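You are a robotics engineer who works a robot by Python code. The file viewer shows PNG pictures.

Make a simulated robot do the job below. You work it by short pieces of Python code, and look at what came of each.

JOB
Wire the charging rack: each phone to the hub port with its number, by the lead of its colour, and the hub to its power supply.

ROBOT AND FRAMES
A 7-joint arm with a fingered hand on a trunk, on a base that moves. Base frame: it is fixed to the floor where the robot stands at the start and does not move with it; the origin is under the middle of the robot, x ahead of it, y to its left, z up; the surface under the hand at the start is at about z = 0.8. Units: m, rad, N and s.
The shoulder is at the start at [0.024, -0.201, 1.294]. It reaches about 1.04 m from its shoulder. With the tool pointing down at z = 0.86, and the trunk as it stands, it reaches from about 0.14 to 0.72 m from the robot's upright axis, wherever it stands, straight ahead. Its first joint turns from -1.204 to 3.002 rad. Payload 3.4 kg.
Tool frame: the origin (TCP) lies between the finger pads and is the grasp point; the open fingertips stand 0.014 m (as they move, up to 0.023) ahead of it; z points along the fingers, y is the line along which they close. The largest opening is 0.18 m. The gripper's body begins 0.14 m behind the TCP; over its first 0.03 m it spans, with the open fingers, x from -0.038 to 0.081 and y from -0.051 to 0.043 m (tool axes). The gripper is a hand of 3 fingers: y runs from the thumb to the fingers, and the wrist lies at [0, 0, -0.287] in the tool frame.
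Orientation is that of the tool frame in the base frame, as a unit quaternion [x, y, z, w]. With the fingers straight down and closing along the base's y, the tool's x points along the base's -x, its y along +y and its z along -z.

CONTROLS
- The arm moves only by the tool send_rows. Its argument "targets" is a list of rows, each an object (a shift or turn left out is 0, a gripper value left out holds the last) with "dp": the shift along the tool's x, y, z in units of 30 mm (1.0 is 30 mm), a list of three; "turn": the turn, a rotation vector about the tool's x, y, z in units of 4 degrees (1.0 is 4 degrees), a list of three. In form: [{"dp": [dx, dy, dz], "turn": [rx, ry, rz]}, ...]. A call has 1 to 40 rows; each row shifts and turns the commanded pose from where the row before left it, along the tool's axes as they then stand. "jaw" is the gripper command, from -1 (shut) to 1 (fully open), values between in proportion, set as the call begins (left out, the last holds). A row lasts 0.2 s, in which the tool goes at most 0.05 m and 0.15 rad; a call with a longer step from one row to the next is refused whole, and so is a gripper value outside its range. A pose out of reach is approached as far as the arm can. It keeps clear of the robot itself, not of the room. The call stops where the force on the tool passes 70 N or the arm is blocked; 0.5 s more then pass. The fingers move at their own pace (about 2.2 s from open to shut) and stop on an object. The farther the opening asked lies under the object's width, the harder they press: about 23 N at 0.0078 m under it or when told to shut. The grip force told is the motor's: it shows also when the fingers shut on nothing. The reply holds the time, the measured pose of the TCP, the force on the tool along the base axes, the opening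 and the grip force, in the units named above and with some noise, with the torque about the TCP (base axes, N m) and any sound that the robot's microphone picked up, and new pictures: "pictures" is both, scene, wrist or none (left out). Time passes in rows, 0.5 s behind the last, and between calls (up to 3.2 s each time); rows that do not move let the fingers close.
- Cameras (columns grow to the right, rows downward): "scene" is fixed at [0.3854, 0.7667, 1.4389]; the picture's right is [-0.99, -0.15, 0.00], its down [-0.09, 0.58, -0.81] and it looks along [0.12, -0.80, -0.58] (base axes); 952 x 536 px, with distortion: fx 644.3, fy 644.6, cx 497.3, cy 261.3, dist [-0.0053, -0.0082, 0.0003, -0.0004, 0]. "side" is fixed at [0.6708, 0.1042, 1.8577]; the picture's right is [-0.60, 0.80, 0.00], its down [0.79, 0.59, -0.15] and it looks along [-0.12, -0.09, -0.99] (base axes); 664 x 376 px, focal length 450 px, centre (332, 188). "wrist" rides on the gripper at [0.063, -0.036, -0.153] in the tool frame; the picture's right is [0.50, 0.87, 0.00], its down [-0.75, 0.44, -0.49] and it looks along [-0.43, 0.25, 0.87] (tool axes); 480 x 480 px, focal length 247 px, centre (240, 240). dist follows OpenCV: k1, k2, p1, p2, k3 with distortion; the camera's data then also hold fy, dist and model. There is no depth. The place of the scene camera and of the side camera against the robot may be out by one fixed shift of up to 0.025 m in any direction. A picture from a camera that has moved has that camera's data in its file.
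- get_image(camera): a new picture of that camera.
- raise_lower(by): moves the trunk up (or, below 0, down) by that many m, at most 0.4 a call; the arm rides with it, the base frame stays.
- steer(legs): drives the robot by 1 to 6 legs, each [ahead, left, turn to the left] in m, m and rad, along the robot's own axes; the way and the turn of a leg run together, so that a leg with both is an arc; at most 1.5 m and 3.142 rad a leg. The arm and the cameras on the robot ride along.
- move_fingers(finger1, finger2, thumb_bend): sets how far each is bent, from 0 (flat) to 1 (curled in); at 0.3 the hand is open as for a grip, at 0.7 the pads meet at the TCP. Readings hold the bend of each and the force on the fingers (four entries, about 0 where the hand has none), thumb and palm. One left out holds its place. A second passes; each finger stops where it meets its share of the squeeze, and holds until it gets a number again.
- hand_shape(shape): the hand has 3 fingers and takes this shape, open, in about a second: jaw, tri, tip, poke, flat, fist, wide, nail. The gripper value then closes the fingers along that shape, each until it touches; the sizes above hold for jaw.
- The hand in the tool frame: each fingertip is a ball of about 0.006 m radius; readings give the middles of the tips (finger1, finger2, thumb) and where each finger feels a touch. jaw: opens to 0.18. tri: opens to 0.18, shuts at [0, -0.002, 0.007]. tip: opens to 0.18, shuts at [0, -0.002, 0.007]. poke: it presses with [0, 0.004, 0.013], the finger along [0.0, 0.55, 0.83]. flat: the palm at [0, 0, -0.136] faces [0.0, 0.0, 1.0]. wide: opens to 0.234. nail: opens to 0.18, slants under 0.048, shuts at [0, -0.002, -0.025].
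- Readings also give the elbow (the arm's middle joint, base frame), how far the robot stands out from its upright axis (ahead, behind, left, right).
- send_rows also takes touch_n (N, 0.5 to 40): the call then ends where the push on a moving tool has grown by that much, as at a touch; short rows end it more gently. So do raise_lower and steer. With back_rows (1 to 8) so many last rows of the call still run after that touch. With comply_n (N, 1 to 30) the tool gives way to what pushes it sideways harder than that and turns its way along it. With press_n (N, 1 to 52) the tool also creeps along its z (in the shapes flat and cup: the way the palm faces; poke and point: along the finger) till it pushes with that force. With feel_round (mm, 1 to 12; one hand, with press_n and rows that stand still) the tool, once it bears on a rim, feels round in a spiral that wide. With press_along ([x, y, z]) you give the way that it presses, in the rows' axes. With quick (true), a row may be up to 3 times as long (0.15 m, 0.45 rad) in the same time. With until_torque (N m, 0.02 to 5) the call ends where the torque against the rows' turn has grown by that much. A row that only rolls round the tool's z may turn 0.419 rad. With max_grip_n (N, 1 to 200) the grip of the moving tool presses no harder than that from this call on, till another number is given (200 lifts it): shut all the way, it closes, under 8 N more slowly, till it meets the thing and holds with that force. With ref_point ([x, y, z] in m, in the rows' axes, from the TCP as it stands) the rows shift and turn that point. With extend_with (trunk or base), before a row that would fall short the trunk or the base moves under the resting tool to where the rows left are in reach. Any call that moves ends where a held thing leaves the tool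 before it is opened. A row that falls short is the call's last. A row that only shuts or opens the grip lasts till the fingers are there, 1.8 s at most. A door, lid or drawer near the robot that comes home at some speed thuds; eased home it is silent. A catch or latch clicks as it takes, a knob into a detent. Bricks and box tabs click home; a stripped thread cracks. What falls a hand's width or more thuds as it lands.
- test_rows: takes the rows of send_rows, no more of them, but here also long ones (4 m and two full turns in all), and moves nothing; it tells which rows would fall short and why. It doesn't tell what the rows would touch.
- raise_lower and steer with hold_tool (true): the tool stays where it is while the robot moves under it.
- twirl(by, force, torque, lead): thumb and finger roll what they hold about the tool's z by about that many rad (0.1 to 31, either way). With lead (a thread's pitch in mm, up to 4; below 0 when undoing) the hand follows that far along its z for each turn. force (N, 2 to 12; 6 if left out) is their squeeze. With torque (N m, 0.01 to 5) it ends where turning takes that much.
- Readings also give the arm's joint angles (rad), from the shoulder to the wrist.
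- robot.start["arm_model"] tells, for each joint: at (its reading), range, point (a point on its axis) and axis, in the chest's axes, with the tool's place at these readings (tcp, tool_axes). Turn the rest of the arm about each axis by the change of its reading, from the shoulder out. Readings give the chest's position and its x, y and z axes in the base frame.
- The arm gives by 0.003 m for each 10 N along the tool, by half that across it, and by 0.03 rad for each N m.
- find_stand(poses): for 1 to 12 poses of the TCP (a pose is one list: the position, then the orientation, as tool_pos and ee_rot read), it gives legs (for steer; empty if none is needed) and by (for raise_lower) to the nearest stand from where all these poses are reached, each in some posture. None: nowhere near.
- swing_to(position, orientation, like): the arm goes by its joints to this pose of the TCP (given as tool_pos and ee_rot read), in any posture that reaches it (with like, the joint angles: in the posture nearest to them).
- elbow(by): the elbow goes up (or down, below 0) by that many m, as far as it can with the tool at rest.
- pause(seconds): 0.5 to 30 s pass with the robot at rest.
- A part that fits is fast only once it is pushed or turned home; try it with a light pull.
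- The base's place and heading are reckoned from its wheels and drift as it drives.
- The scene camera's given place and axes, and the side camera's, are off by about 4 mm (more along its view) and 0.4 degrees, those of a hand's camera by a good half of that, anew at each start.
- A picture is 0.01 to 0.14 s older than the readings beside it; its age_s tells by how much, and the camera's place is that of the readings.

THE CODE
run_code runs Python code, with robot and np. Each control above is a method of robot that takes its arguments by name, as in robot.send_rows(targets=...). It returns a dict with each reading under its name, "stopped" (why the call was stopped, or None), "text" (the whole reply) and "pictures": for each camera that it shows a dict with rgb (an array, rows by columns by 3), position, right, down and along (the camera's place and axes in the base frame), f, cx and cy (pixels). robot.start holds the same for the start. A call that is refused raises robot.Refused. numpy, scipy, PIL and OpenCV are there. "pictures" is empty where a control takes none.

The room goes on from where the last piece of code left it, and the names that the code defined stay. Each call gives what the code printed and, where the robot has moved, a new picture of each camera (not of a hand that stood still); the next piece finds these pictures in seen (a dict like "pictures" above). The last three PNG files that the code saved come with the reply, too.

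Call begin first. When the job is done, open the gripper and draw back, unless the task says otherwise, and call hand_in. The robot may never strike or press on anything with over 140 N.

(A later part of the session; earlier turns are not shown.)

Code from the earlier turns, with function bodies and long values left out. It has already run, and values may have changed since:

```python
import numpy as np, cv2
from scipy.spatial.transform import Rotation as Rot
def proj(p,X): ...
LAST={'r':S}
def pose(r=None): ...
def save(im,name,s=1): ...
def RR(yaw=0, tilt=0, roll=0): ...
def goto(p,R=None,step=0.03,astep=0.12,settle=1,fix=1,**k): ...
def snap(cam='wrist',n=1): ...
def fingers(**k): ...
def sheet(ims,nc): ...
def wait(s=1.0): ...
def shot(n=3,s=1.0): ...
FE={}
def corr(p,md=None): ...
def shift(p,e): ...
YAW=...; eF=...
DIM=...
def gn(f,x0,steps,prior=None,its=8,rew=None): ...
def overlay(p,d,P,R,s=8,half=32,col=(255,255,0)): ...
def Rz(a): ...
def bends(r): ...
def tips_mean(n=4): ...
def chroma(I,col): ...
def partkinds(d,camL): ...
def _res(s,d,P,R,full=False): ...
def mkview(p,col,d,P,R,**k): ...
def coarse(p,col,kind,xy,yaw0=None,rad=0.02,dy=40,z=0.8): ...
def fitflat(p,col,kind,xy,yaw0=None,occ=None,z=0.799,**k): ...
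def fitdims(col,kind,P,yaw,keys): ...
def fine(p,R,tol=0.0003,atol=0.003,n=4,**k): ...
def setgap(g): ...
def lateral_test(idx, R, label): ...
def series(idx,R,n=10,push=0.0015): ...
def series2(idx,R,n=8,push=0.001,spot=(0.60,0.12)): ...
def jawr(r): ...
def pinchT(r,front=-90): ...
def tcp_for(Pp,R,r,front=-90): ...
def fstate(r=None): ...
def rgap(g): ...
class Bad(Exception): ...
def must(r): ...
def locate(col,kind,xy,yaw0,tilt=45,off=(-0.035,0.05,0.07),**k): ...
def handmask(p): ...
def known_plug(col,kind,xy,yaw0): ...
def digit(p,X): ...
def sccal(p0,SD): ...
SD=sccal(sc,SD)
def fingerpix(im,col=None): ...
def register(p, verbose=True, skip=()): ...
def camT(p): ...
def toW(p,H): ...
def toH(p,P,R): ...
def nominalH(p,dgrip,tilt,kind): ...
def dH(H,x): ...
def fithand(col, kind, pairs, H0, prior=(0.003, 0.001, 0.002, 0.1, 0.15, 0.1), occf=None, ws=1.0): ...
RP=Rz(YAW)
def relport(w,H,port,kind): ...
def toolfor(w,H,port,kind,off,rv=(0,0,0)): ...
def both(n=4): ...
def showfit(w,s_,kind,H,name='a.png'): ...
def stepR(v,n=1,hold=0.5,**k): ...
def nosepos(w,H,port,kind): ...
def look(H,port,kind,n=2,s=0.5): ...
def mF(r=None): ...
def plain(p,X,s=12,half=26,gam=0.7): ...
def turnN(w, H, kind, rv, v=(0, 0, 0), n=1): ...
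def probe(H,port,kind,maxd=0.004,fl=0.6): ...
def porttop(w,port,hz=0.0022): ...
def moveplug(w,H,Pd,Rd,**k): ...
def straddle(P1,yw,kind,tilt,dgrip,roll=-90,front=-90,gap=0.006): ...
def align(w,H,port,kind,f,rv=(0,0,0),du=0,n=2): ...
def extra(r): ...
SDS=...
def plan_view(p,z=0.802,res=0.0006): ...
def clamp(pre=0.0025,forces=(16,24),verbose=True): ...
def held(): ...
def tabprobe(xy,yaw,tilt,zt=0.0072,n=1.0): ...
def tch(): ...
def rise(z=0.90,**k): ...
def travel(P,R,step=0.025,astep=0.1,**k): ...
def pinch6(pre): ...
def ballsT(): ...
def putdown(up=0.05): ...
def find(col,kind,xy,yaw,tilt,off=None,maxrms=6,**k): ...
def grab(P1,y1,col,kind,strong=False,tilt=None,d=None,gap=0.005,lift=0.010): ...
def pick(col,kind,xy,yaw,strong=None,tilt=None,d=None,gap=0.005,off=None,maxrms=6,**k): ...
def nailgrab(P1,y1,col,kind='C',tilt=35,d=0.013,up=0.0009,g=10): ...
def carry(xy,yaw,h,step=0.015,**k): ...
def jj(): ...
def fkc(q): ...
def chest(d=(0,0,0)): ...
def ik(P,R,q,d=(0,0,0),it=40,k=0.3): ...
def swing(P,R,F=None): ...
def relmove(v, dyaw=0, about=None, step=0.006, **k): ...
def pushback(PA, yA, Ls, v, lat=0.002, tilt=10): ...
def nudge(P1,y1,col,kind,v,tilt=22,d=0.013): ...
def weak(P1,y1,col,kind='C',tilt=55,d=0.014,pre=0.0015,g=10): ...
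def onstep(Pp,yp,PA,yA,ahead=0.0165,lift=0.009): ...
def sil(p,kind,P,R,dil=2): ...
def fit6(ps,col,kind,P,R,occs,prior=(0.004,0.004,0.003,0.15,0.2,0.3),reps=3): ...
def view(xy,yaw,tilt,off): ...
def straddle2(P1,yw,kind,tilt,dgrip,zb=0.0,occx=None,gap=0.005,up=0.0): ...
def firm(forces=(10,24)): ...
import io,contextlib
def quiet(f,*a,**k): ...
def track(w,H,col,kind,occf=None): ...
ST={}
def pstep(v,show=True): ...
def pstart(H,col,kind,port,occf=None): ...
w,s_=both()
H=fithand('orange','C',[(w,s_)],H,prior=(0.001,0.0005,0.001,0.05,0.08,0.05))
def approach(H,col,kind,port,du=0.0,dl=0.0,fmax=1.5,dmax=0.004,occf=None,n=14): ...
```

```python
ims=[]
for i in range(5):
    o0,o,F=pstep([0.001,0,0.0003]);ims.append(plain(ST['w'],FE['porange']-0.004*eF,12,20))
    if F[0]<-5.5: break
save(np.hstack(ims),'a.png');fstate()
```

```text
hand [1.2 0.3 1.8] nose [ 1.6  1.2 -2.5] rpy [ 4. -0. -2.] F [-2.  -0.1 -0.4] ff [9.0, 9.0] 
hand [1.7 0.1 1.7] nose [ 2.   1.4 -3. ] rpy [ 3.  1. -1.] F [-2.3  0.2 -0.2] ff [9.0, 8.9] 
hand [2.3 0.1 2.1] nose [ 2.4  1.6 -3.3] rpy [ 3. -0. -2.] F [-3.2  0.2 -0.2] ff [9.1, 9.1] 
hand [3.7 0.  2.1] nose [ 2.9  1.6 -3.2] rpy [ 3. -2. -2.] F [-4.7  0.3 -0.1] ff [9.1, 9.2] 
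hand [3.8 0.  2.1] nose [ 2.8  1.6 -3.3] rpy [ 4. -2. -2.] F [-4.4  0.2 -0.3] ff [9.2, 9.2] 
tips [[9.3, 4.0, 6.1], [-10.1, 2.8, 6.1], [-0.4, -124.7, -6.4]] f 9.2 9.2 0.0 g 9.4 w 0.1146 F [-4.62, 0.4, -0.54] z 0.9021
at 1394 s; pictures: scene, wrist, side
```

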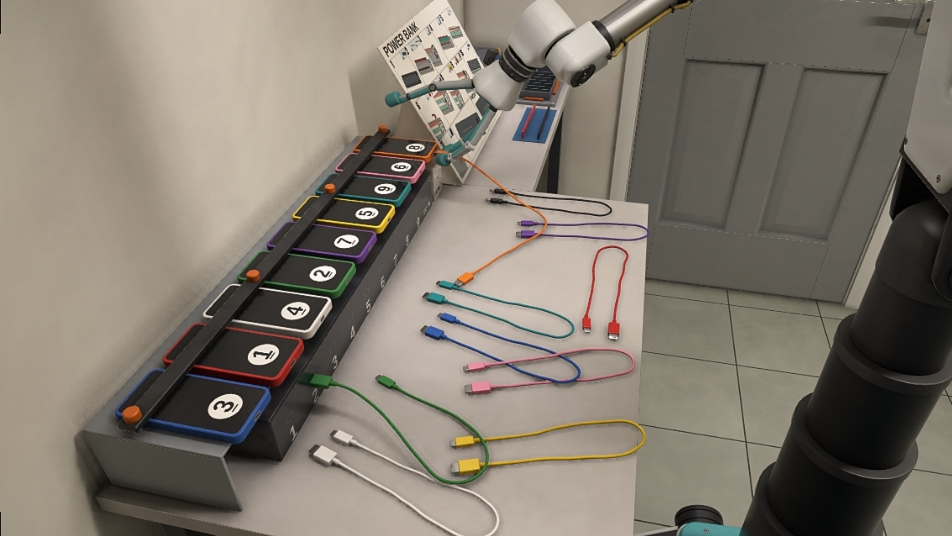

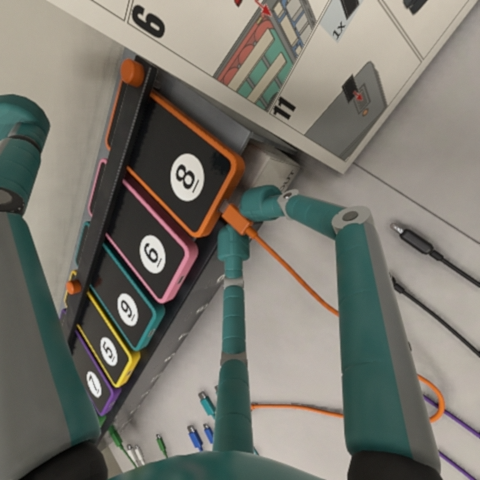

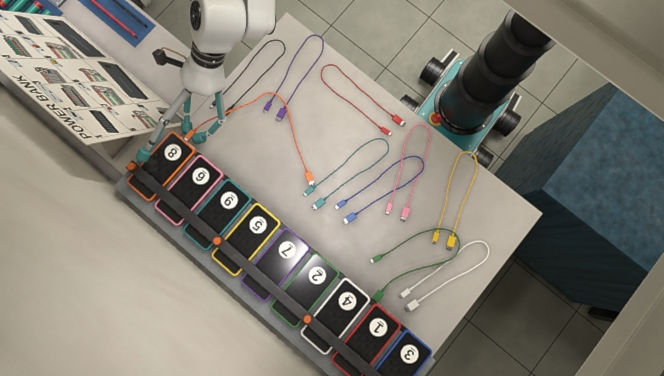

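```python
def depth(w,col,kind,port,x0=(0,0,0,0),occf=None):
    # nose on the port's axis: depth, sideways, pitch, yaw
    d=DIM[kind];occ=(occf or (lambda p:fingerpix(p['rgb'])))(w)
    def PR(x):
        R=RP*Rot.from_rotvec([0,x[2],x[3]]);return FE[port]+RP.apply([x[0],x[1],0])-R.apply([d['Ls'],0,0]),R
    x=np.array(x0,float)
    for rep in range(2):
        P,R=PR(x);m=np.zeros_like(occ)
        # leave out the shell, which may be hidden, and what lies ahead of the body
        pts=P+R.apply([[a,b,c] for a in(0.0012,d['Ls']+0.008) for b in(-0.014,0.014) for c in(d['H']/2,d['H']/2+0.002)])
        cv2.fillConvexPoly(m,cv2.convexHull(np.round(proj(w,pts)).astype(np.int32)),1)
        v=mkview(w,col,d,P,R,occ=np.maximum(occ,m),margin=5-rep)
        xx=x.copy();y,sg,rms=gn(lambda y:np.r_[v.res(d,*PR(xx+y)),60*(xx+y)[1:]/np.array([0.001,0.06,0.06])],np.zeros(4),[2e-4,2e-4,0.015,0.015]);x=xx+y
    return x,rms,PR(x)
def pstep(v,show=True):
    if np.any(v): stepR(v,hold=0)
    ex=extra(LAST['r']);w=register(corr(shot(2,0.9)),False);F=mF()-ST['F0'];ST['w']=w;o0=nosepos(w,ST['H'],ST['port'],ST['kind'])
    x0=ST.get('x');x0=np.array([o0[0]+F[0]*0.0006,0,0,0]) if x0 is None else x0
    x,rms,ST['PR']=depth(w,ST['col'],ST['kind'],ST['port'],x0,ST.get('occf'));ST['x']=x;ff=LAST['r']['finger forces']
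    if show: print('hand',(o0*1000).round(1),'depth %.1f side %.1f pitch %.0f yaw %.0f rms %.0f'%(x[0]*1e3,x[1]*1e3,np.degrees(x[2]),np.degrees(x[3]),rms),'F',F.round(1),'ff',ff[:2],ex or '',extra(LAST['r']) or '')
    return o0,x,F
def pstart(H,col,kind,port,occf=None):
    wait(0.5);ST.update(H=H,x=None,col=col,kind=kind,port=port,occf=occf,F0=mF(wait(1.5)))
def pshow(): return np.hstack([overlay(ST['w'],DIM[ST['kind']],*ST['PR'],10,24),plain(ST['w'],FE[ST['port']]-0.004*eF,12,20)])
ST['x']=np.zeros(4);pstep([0,0,0]);ims=[pshow()]
for i in range(4):
    o0,x,F=pstep([0.001,0,0.0003])
    if F[0]<-7.5: break
ims.append(pshow());save(np.vstack(ims),'a.png');fstate()
```

```text
hand [3.8 0.  2.1] depth 1.0 side -0.2 pitch -0 yaw -1 rms 7 F [-4.4  0.2 -0.5] ff [9.1, 9.2]  
hand [ 4.4 -0.2  2.1] depth 1.1 side -0.0 pitch -1 yaw -1 rms 7 F [-5.5  0.3 -0.5] ff [9.1, 9.4]  
hand [ 5.  -0.4  1.8] depth 1.1 side -0.1 pitch -2 yaw -0 rms 7 F [-5.7  0.6 -0.6] ff [9.1, 9.3]  
hand [ 5.7 -0.5  2.3] depth 1.2 side -0.2 pitch -3 yaw -0 rms 7 F [-6.9  0.6 -0.5] ff [9.2, 9.4]  
hand [ 7.4 -0.2  0.9] depth 1.0 side -0.3 pitch -2 yaw 1 rms 7 F [-7.1  0.8 -1.3] ff [9.0, 9.5]  
tips [[9.2, 5.9, 5.6], [-9.9, 3.9, 6.0], [-0.4, -124.7, -6.4]] f 9.0 9.5 0.1 g 9.5 w 0.1167 F [-7.2, 1.17, -1.48] z 0.9011
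at 1400 s; pictures: scene, wrist, side, a.png
```

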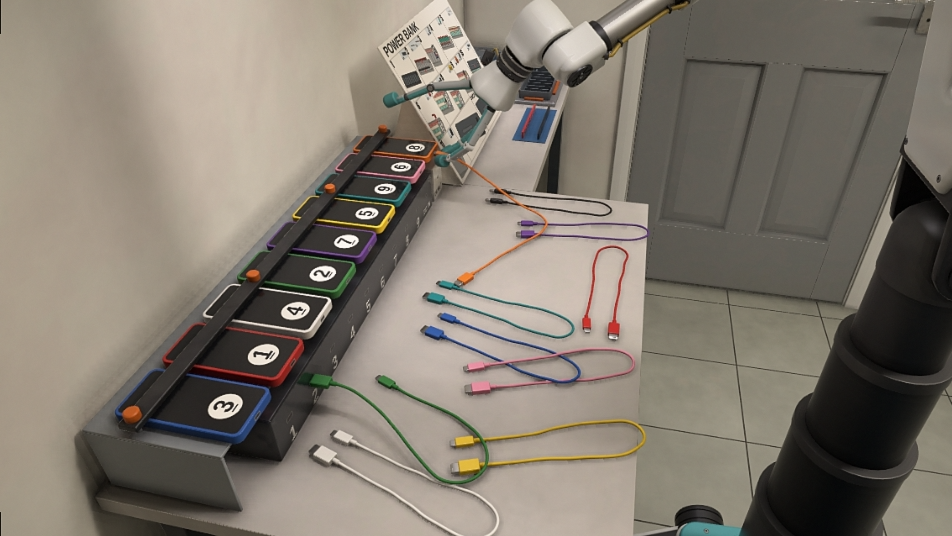

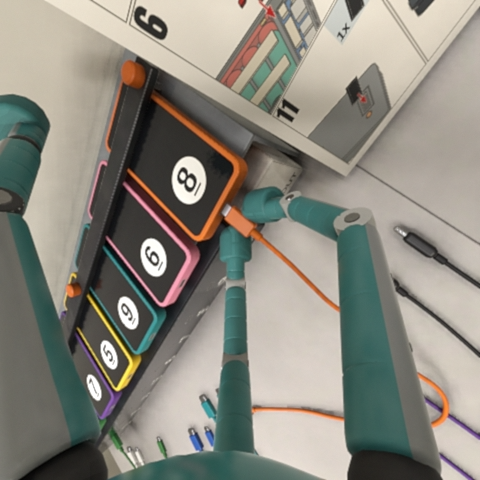

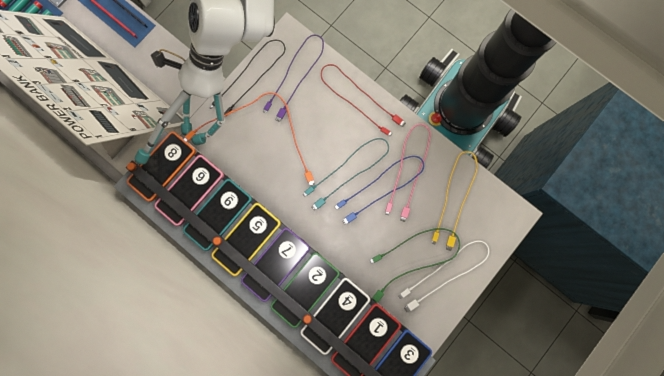

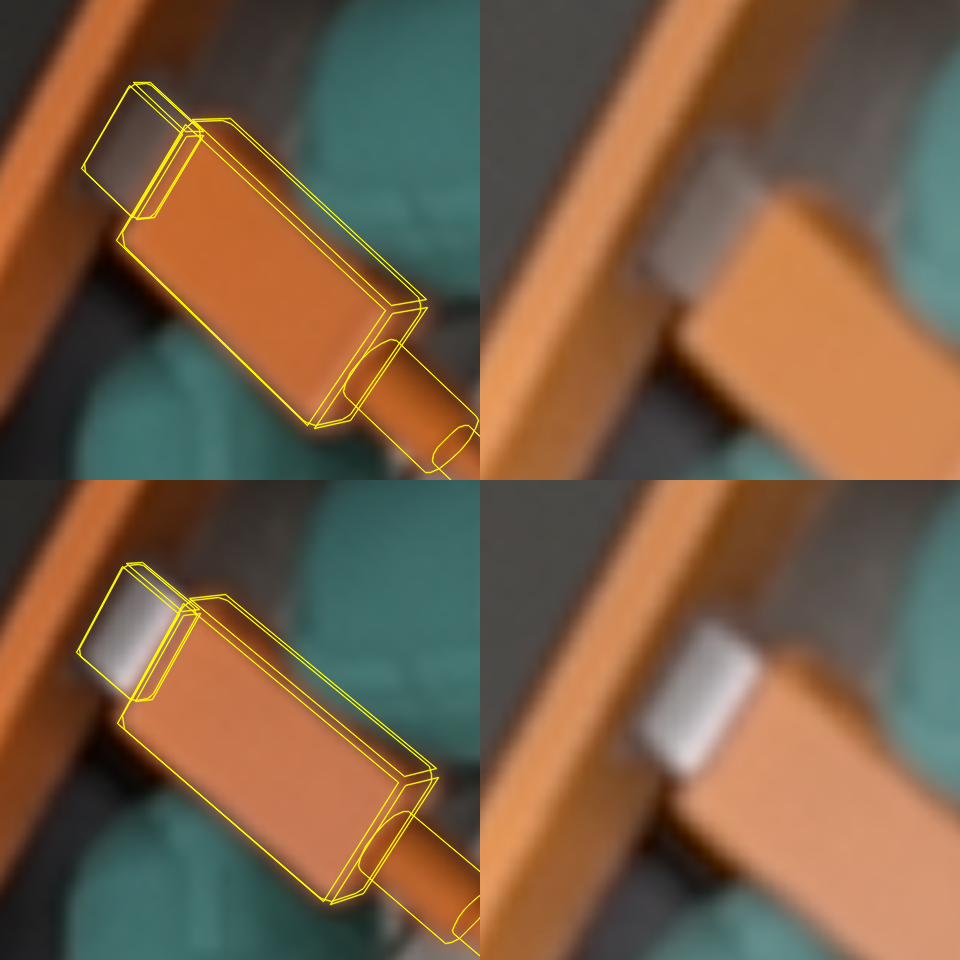

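```python
ims=[]
for v in ([0,0.0003,0.0012],[0,0.0003,0.0012],[0.001,0,0.0005],[0.001,0,0.0005]):
    o0,x,F=pstep(v);ims.append(pshow())
    if F[0]<-8.8 or x[0]>0.002: break
save(sheet(ims,2),'a.png');fstate()
```

```text
hand [ 7.1 -0.2  2.9] depth 1.8 side -0.1 pitch -1 yaw -1 rms 7 F [-6.9  0.9 -1.3] ff [9.0, 9.5]  
hand [ 7.  -0.1  3.9] depth 2.4 side 0.0 pitch -1 yaw -3 rms 8 F [-6.7  0.8 -0.8] ff [9.0, 9.5]  
tips [[9.2, 5.9, 5.6], [-9.9, 3.9, 6.0], [-0.4, -124.7, -6.4]] f 9.0 9.5 0.0 g 9.3 w 0.1167 F [-6.82, 1.17, -1.03] z 0.9049
at 1403 s; pictures: scene, wrist, side, a.png
```

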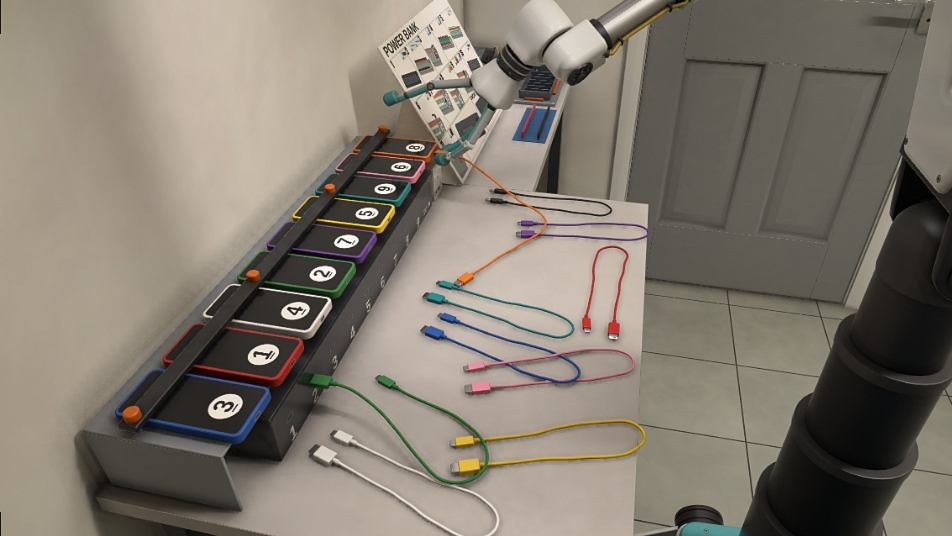

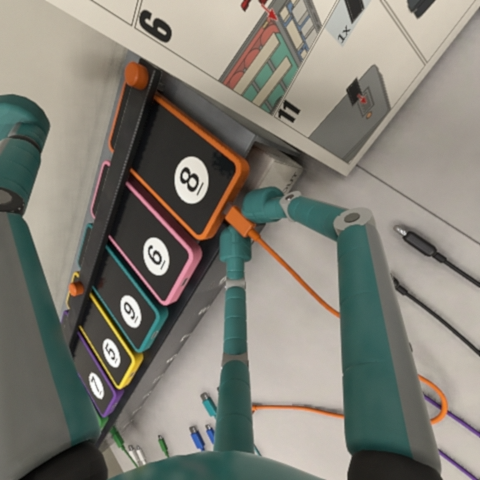

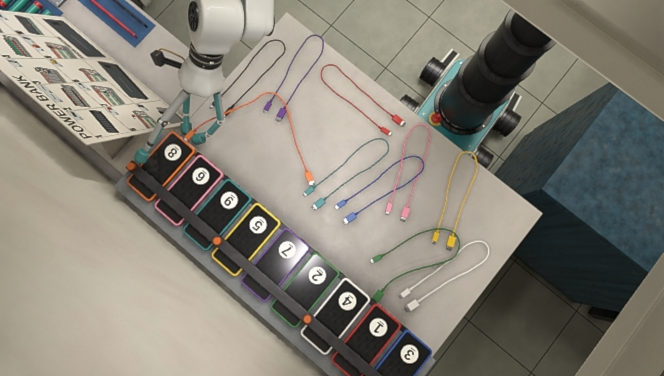

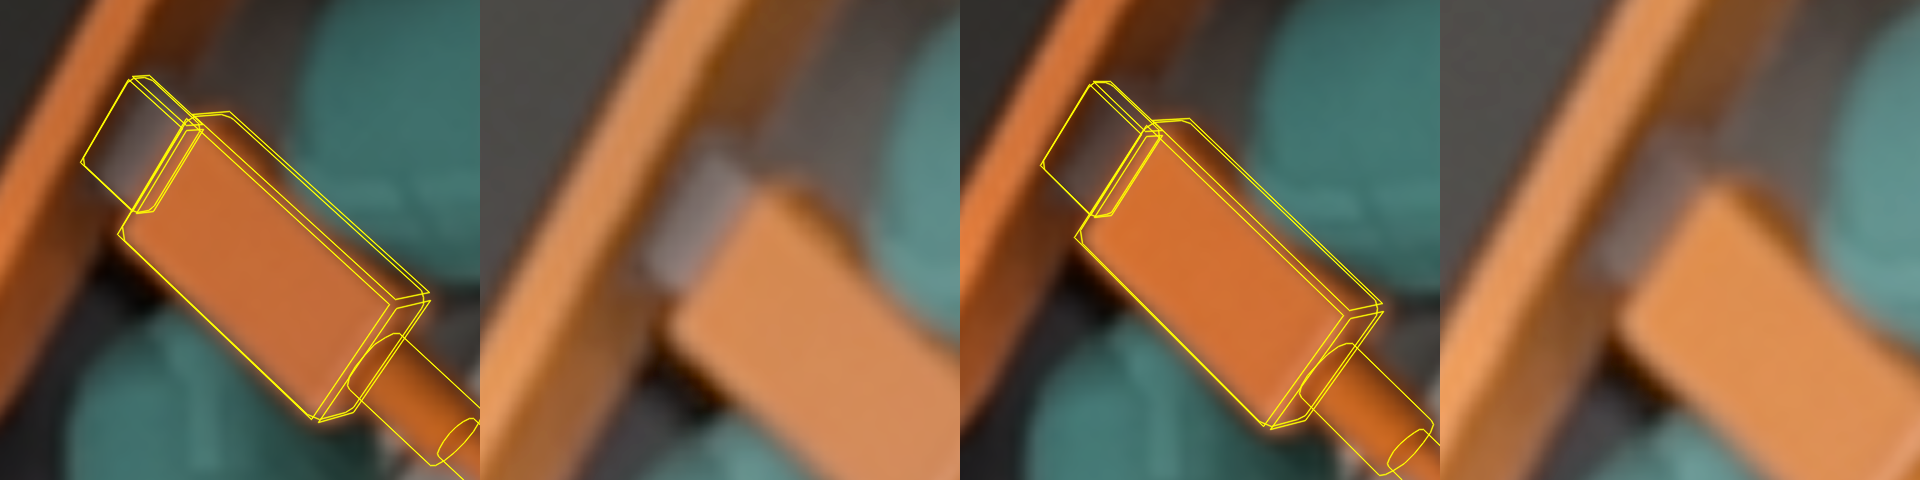

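```python
ims=[]
for v in ([0.002,0.0003,0.0004],[0.002,0,0.0004]):
    o0,x,F=pstep(v);ims.append(pshow())
    if F[0]<-9: break
save(sheet(ims,2),'a.png');fstate()
```

```text
hand [ 8.  -0.   3.9] depth 2.4 side -0.1 pitch -1 yaw -3 rms 7 F [-8.2  0.5 -1.1] ff [9.2, 9.5]  
hand [11.8  0.4  5.6] depth 4.0 side 0.3 pitch 1 yaw -4 rms 9 F [-4.9  0.7 -1.1] ff [7.6, 7.4]  
tips [[8.2, 4.8, 4.8], [-9.5, 4.7, 5.1], [-0.4, -124.7, -6.4]] f 7.6 7.4 0.0 g 7.8 w 0.116 F [-5.05, 0.96, -1.29] z 0.9053
at 1406 s; pictures: scene, wrist, side, a.png
```

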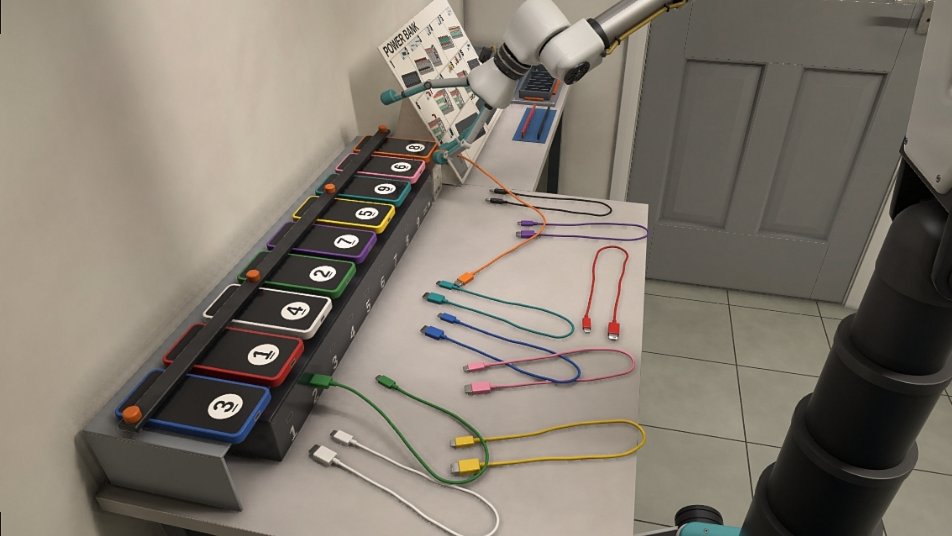

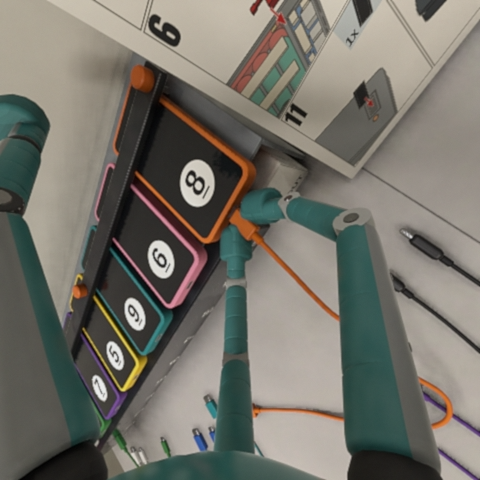

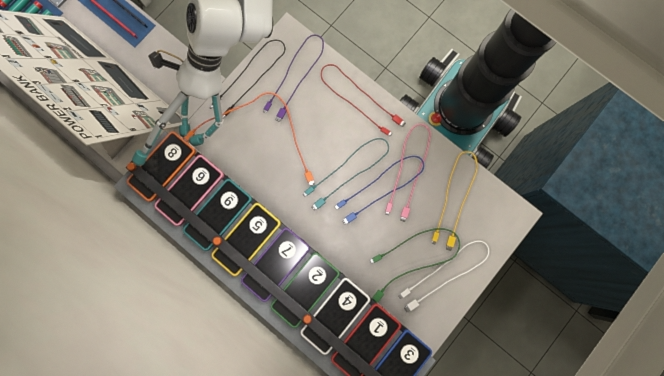

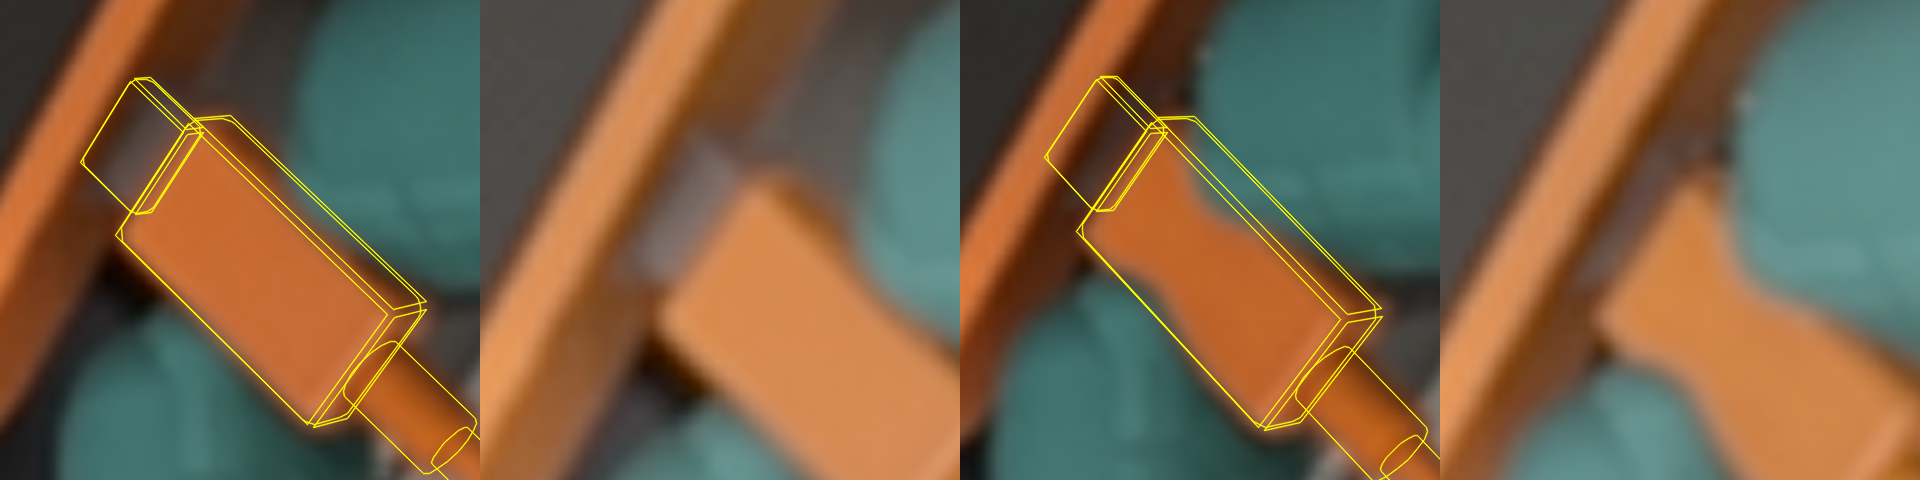

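```python
def depth(w,col,kind,port,x0=(0,0,0,0),occf=None,pri=(0.0006,0.3,0.015)):
    d=DIM[kind];occ=(occf or (lambda p:fingerpix(p['rgb'])))(w)
    def PR(x):
        R=RP*Rot.from_rotvec([0,x[2],x[3]]);return FE[port]+RP.apply([x[0],x[1],0])-R.apply([d['Ls'],0,0]),R
    x=np.array(x0,float)
    for rep in range(2):
        P,R=PR(x);m=np.zeros_like(occ)
        pts=P+R.apply([[a,b,c] for a in(0.0012,d['Ls']+0.008) for b in(-0.014,0.014) for c in(d['H']/2,d['H']/2+0.002)])
        cv2.fillConvexPoly(m,cv2.convexHull(np.round(proj(w,pts)).astype(np.int32)),1)
        v=mkview(w,col,d,P,R,occ=np.maximum(occ,m),margin=5-rep)
        xx=x.copy();y,sg,rms=gn(lambda y:np.r_[v.res(d,*PR(xx+y)),60*(xx+y)[1:]/np.array(pri)],np.zeros(4),[2e-4,2e-4,0.015,0.015]);x=xx+y
    return x,rms,PR(x)
w=ST['w'];x,rms,PRx=depth(w,'orange','C','porange',(0.002,0,0.12,0));print(x[:2]*1e3,np.degrees(x[2:]),rms);print(LAST['r'].get('touch'))
s_=shift(snap('scene',8),SD);t_=shift(snap('side',10),SDS)
save(np.hstack([overlay(w,DIM['C'],*PRx,10,32),overlay(s_,DIM['C'],*PRx,20,16),overlay(t_,DIM['C'],*PRx,20,16)]),'a.png')
save(np.hstack([plain(w,PRx[0],10,32),plain(s_,PRx[0],20,16),plain(t_,PRx[0],20,16)]),'b.png')
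```

```text
[3.1063 0.3573] [ 7.2338 -0.772 ] 9.543750347462115
[[0.0066, 0.0045, 0.0055], [-0.0053, 0.0046, 0.0043], None]
at 1406 s; pictures: a.png, b.png
```

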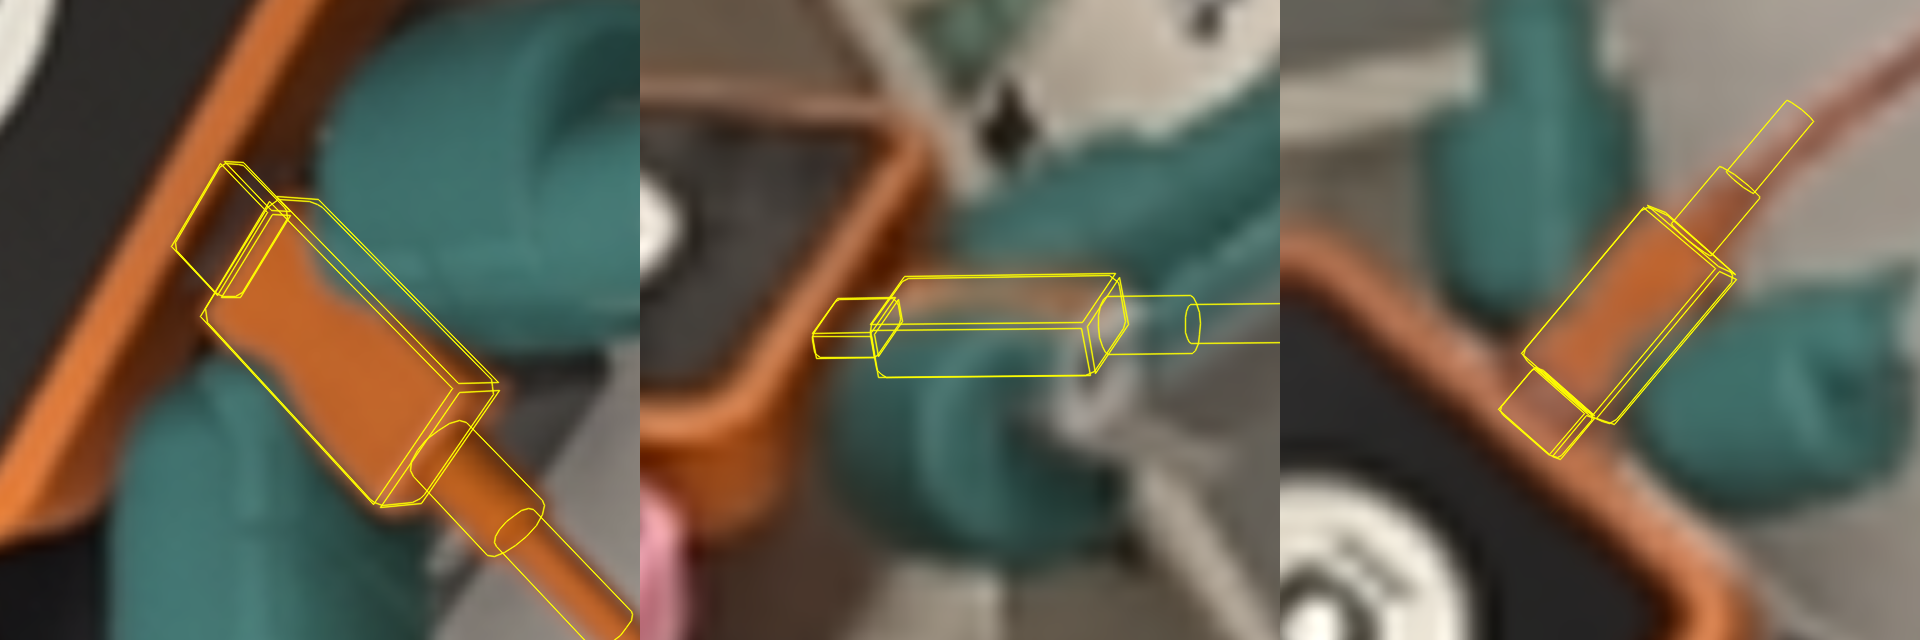

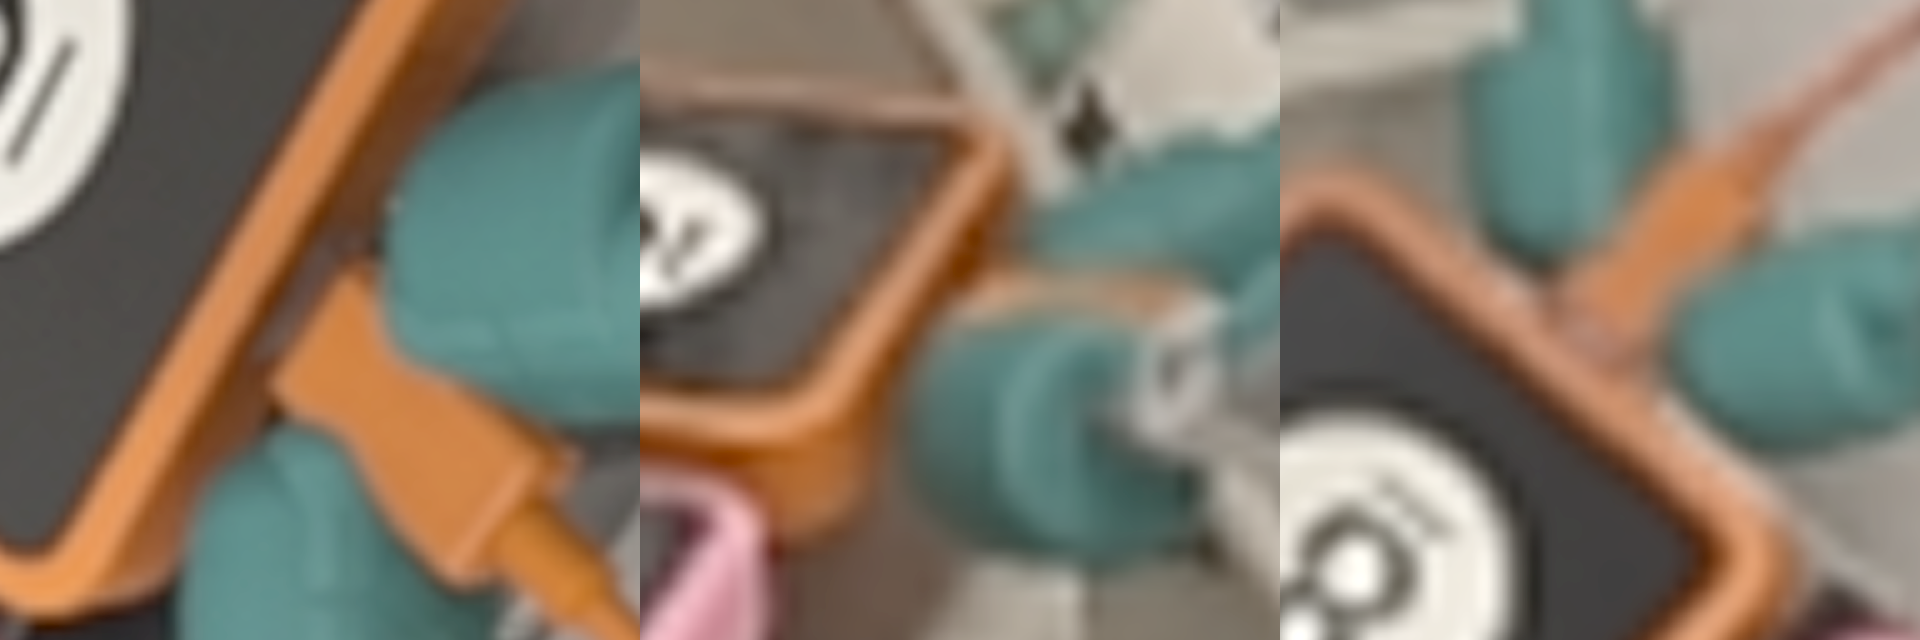

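```python
ST['x']=x
for v in ([-0.0015,0,-0.002],[-0.0015,0,-0.0015],[-0.0015,0,-0.001],[-0.001,0,-0.0005],[-0.001,0,0],[-0.001,0,0]):
    o0,x,F=pstep(v)
    if F[0]>0.9: break
save(pshow(),'a.png');fstate()
```

```text
hand [11.4  0.3  3.7] depth 3.2 side 0.2 pitch 3 yaw -0 rms 9 F [-4.4  0.4  0.1] ff [7.4, 7.8]  
hand [10.5  0.1  3.1] depth 3.3 side 0.3 pitch 2 yaw -0 rms 9 F [-2.5  0.5 -0.2] ff [7.3, 8.0]  
hand [ 9.9 -0.1  2.7] depth 3.3 side 0.3 pitch 1 yaw -0 rms 9 F [-1.9  1.1  0.2] ff [7.2, 8.1]  
hand [9.2 0.2 1.5] depth 3.3 side 0.2 pitch -0 yaw -0 rms 9 F [-1.   0.5  0.8] ff [7.4, 8.0]  
hand [7.8 0.2 1.3] depth 3.5 side 0.2 pitch -0 yaw -0 rms 10 F [2.  0.6 0. ] ff [7.3, 8.0]  
tips [[7.8, 1.4, 4.9], [-9.0, 1.6, 4.3], [-0.4, -124.7, -6.4]] f 7.3 8.0 0.0 g 7.5 w 0.112 F [1.79, 0.52, -0.18] z 0.9007
at 1413 s; pictures: scene, wrist, side, a.png
```

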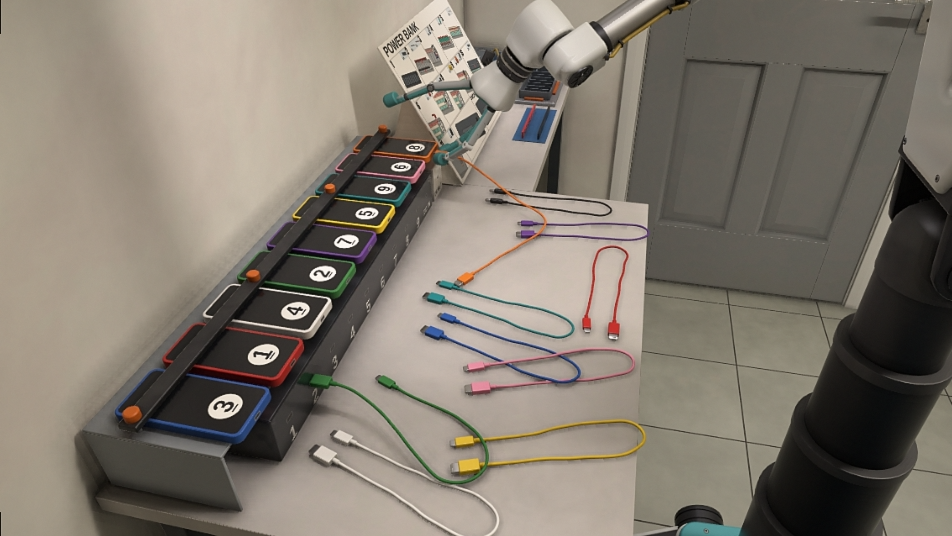

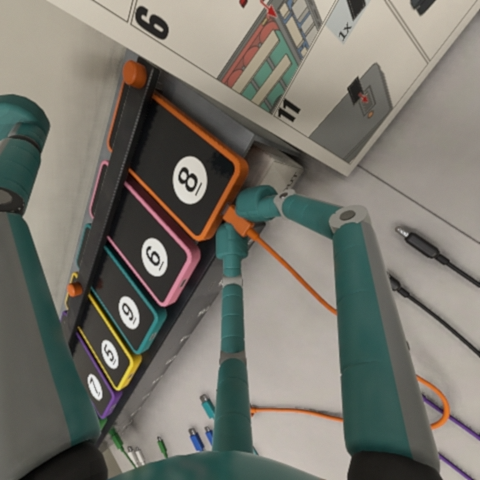

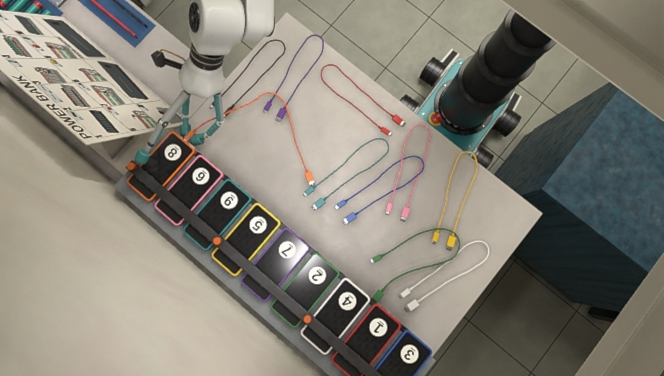

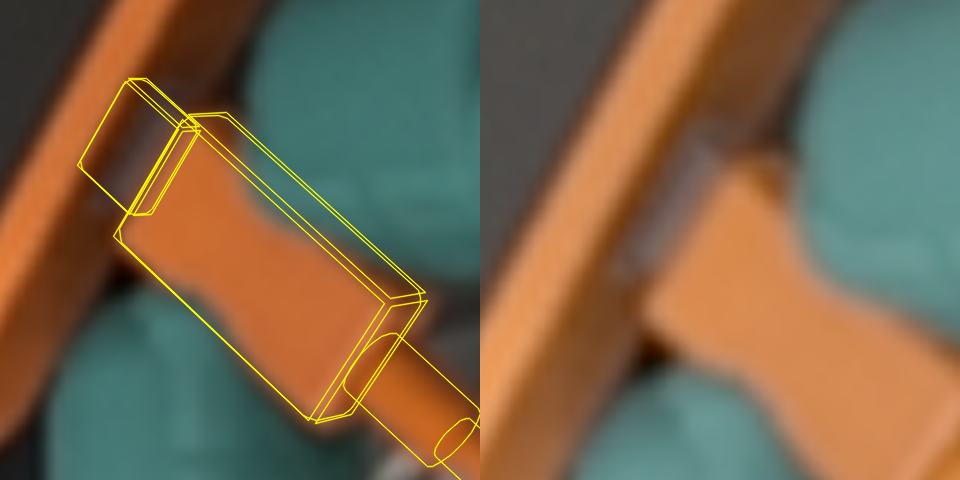

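```python
o0,x,F=pstep([0.0035,0,0.0018])
fingers(finger1=.65,finger2=.65);fingers(finger1=.65,finger2=.65,thumb_bend=0.0);fingers(thumb_bend=0.0);fstate()
o0,x,F=pstep([0,0,0]);ims=[pshow()]
P,R=pose();goto(P+RP.apply([-0.012,0,0.02]),R,fix=0,step=0.004)
o0,x,F=pstep([0,0,0]);ims.append(pshow());save(np.vstack(ims),'a.png');fstate()
```

```text
hand [9.6 0.2 2.2] depth 3.6 side 0.3 pitch 1 yaw -0 rms 9 F [-2.6  0.1 -0.3] ff [8.4, 8.6]  
tips [[15.5, 8.1, 7.4], [-14.5, 9.4, 8.5], [0.1, -138.2, -15.3]] f 0.0 0.0 0.1 g 0.1 w 0.1335 F [-0.09, 0.13, 0.0] z 0.9026
hand [11.1  0.3  3.4] depth 3.5 side 0.6 pitch -0 yaw -0 rms 9 F [ 0.1 -0.1  0.4] ff [0.0, 0.0]  
hand [-2.7  0.6 24.1] depth 3.8 side 0.7 pitch 0 yaw -0 rms 10 F [0.3 0.3 0.2] ff [0.1, 0.0]  
tips [[15.5, 8.1, 7.4], [-14.5, 9.4, 8.5], [0.1, -138.2, -15.3]] f 0.1 0.0 0.1 g 0.0 w 0.1335 F [0.07, 0.32, -0.05] z 0.924
at 1421 s; pictures: scene, wrist, side, a.png
```

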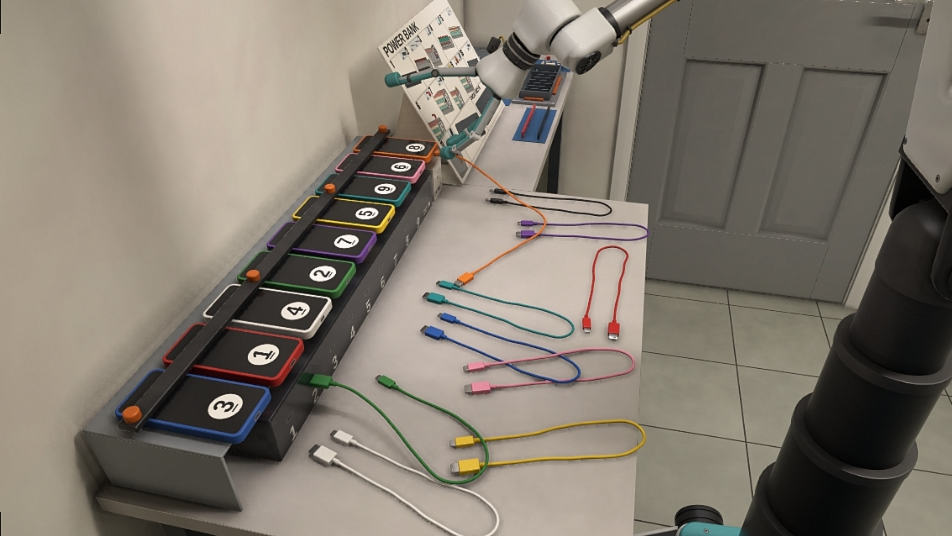

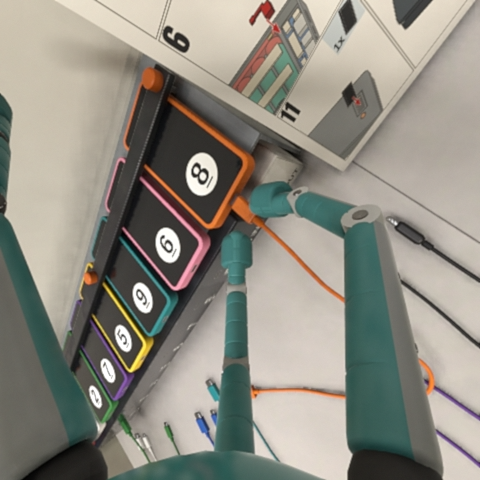

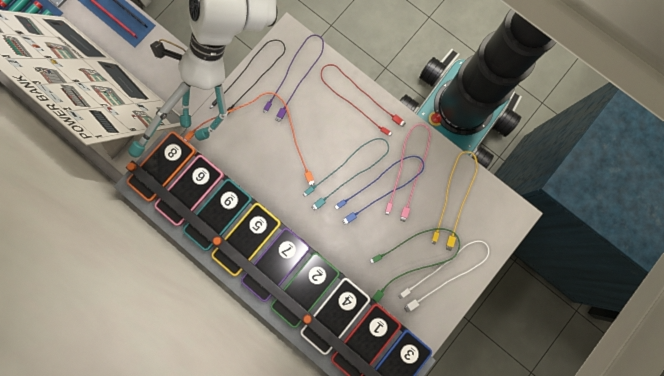

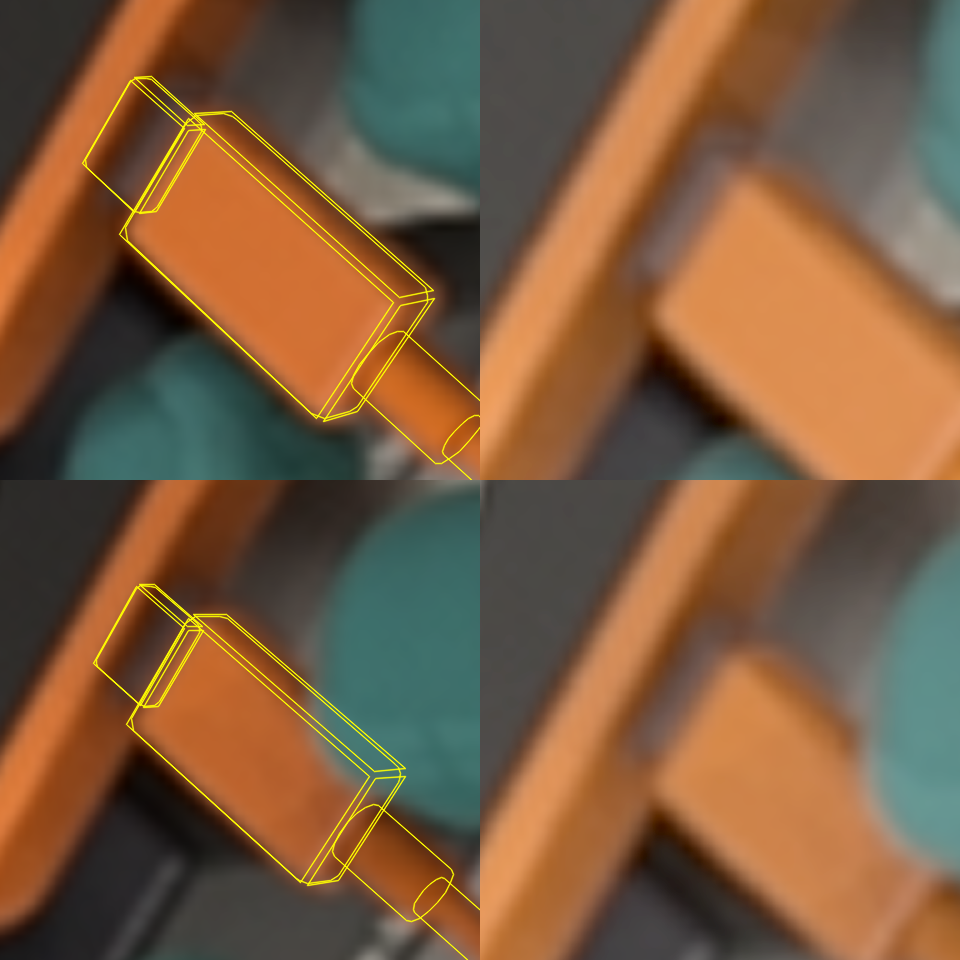

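```python
def ballsto(X,R,b,n=2,tol=0.0005,first=True):
    # brings the tool point b to X, corrected by the rack's features
    if first: travel(X-R.apply(b),R,step=0.005,astep=0.06)
    for i in range(n):
        w=register(corr(shot(2,0.6)),False);P,Rm=w['tool'];e=X-(P+Rm.apply(b)+w.get('e',np.zeros(6))[:3])
        if np.abs(e).max()<tol: break
        stepR(RP.inv().apply(e)*0.85,hold=0)
    print('balls off',(RP.inv().apply(e)*1000).round(1));return w
def inport(port,kind,dep,d=0.0165,tilt=15):
    R=RR(np.degrees(YAW) if abs(YAW)<0.5 else YAW,tilt,-90);b=np.array([0,rgap(DIM[kind]['W'])/2,0.0072]);X=FE[port]+RP.apply([dep-DIM[kind]['Ls']-d,0,0])
    travel(X+[0,0,0.022]-R.apply(b),R,step=0.006,astep=0.06);jj()
    ballsto(X+[0,0,0.022],R,b,first=False,n=2)
    relmove(np.array([0,0,-0.022]),step=0.004,touch_n=2)
    return ballsto(X,R,b,first=False,n=3)
print(YAW)
w=inport('porange','C',0.0035);fstate()
s_=shift(snap('scene',5),SD);save(np.hstack([cv2.resize(w['rgb'],(640,640)),plain(w,FE['porange']-0.012*eF,10,32),plain(s_,FE['porange']-0.012*eF,16,20)]),'a.png')
```

```text
-0.05630066590390119
q [1.06, 1.1, -1.33, 1.61, 1.18, -1.14, -2.53] elbow [0.22, -0.37, 1.28]
balls off [-0.4 -0.   1.1]
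balls off [ 0.5 -0.2 -0.8]
tips [[15.5, 8.1, 7.4], [-14.5, 9.4, 8.5], [0.1, -138.2, -15.3]] f 0.0 0.0 0.0 g 0.0 w 0.1335 F [-0.5, 0.2, 0.0] z 0.905
at 1432 s; pictures: scene, wrist, side, a.png
```

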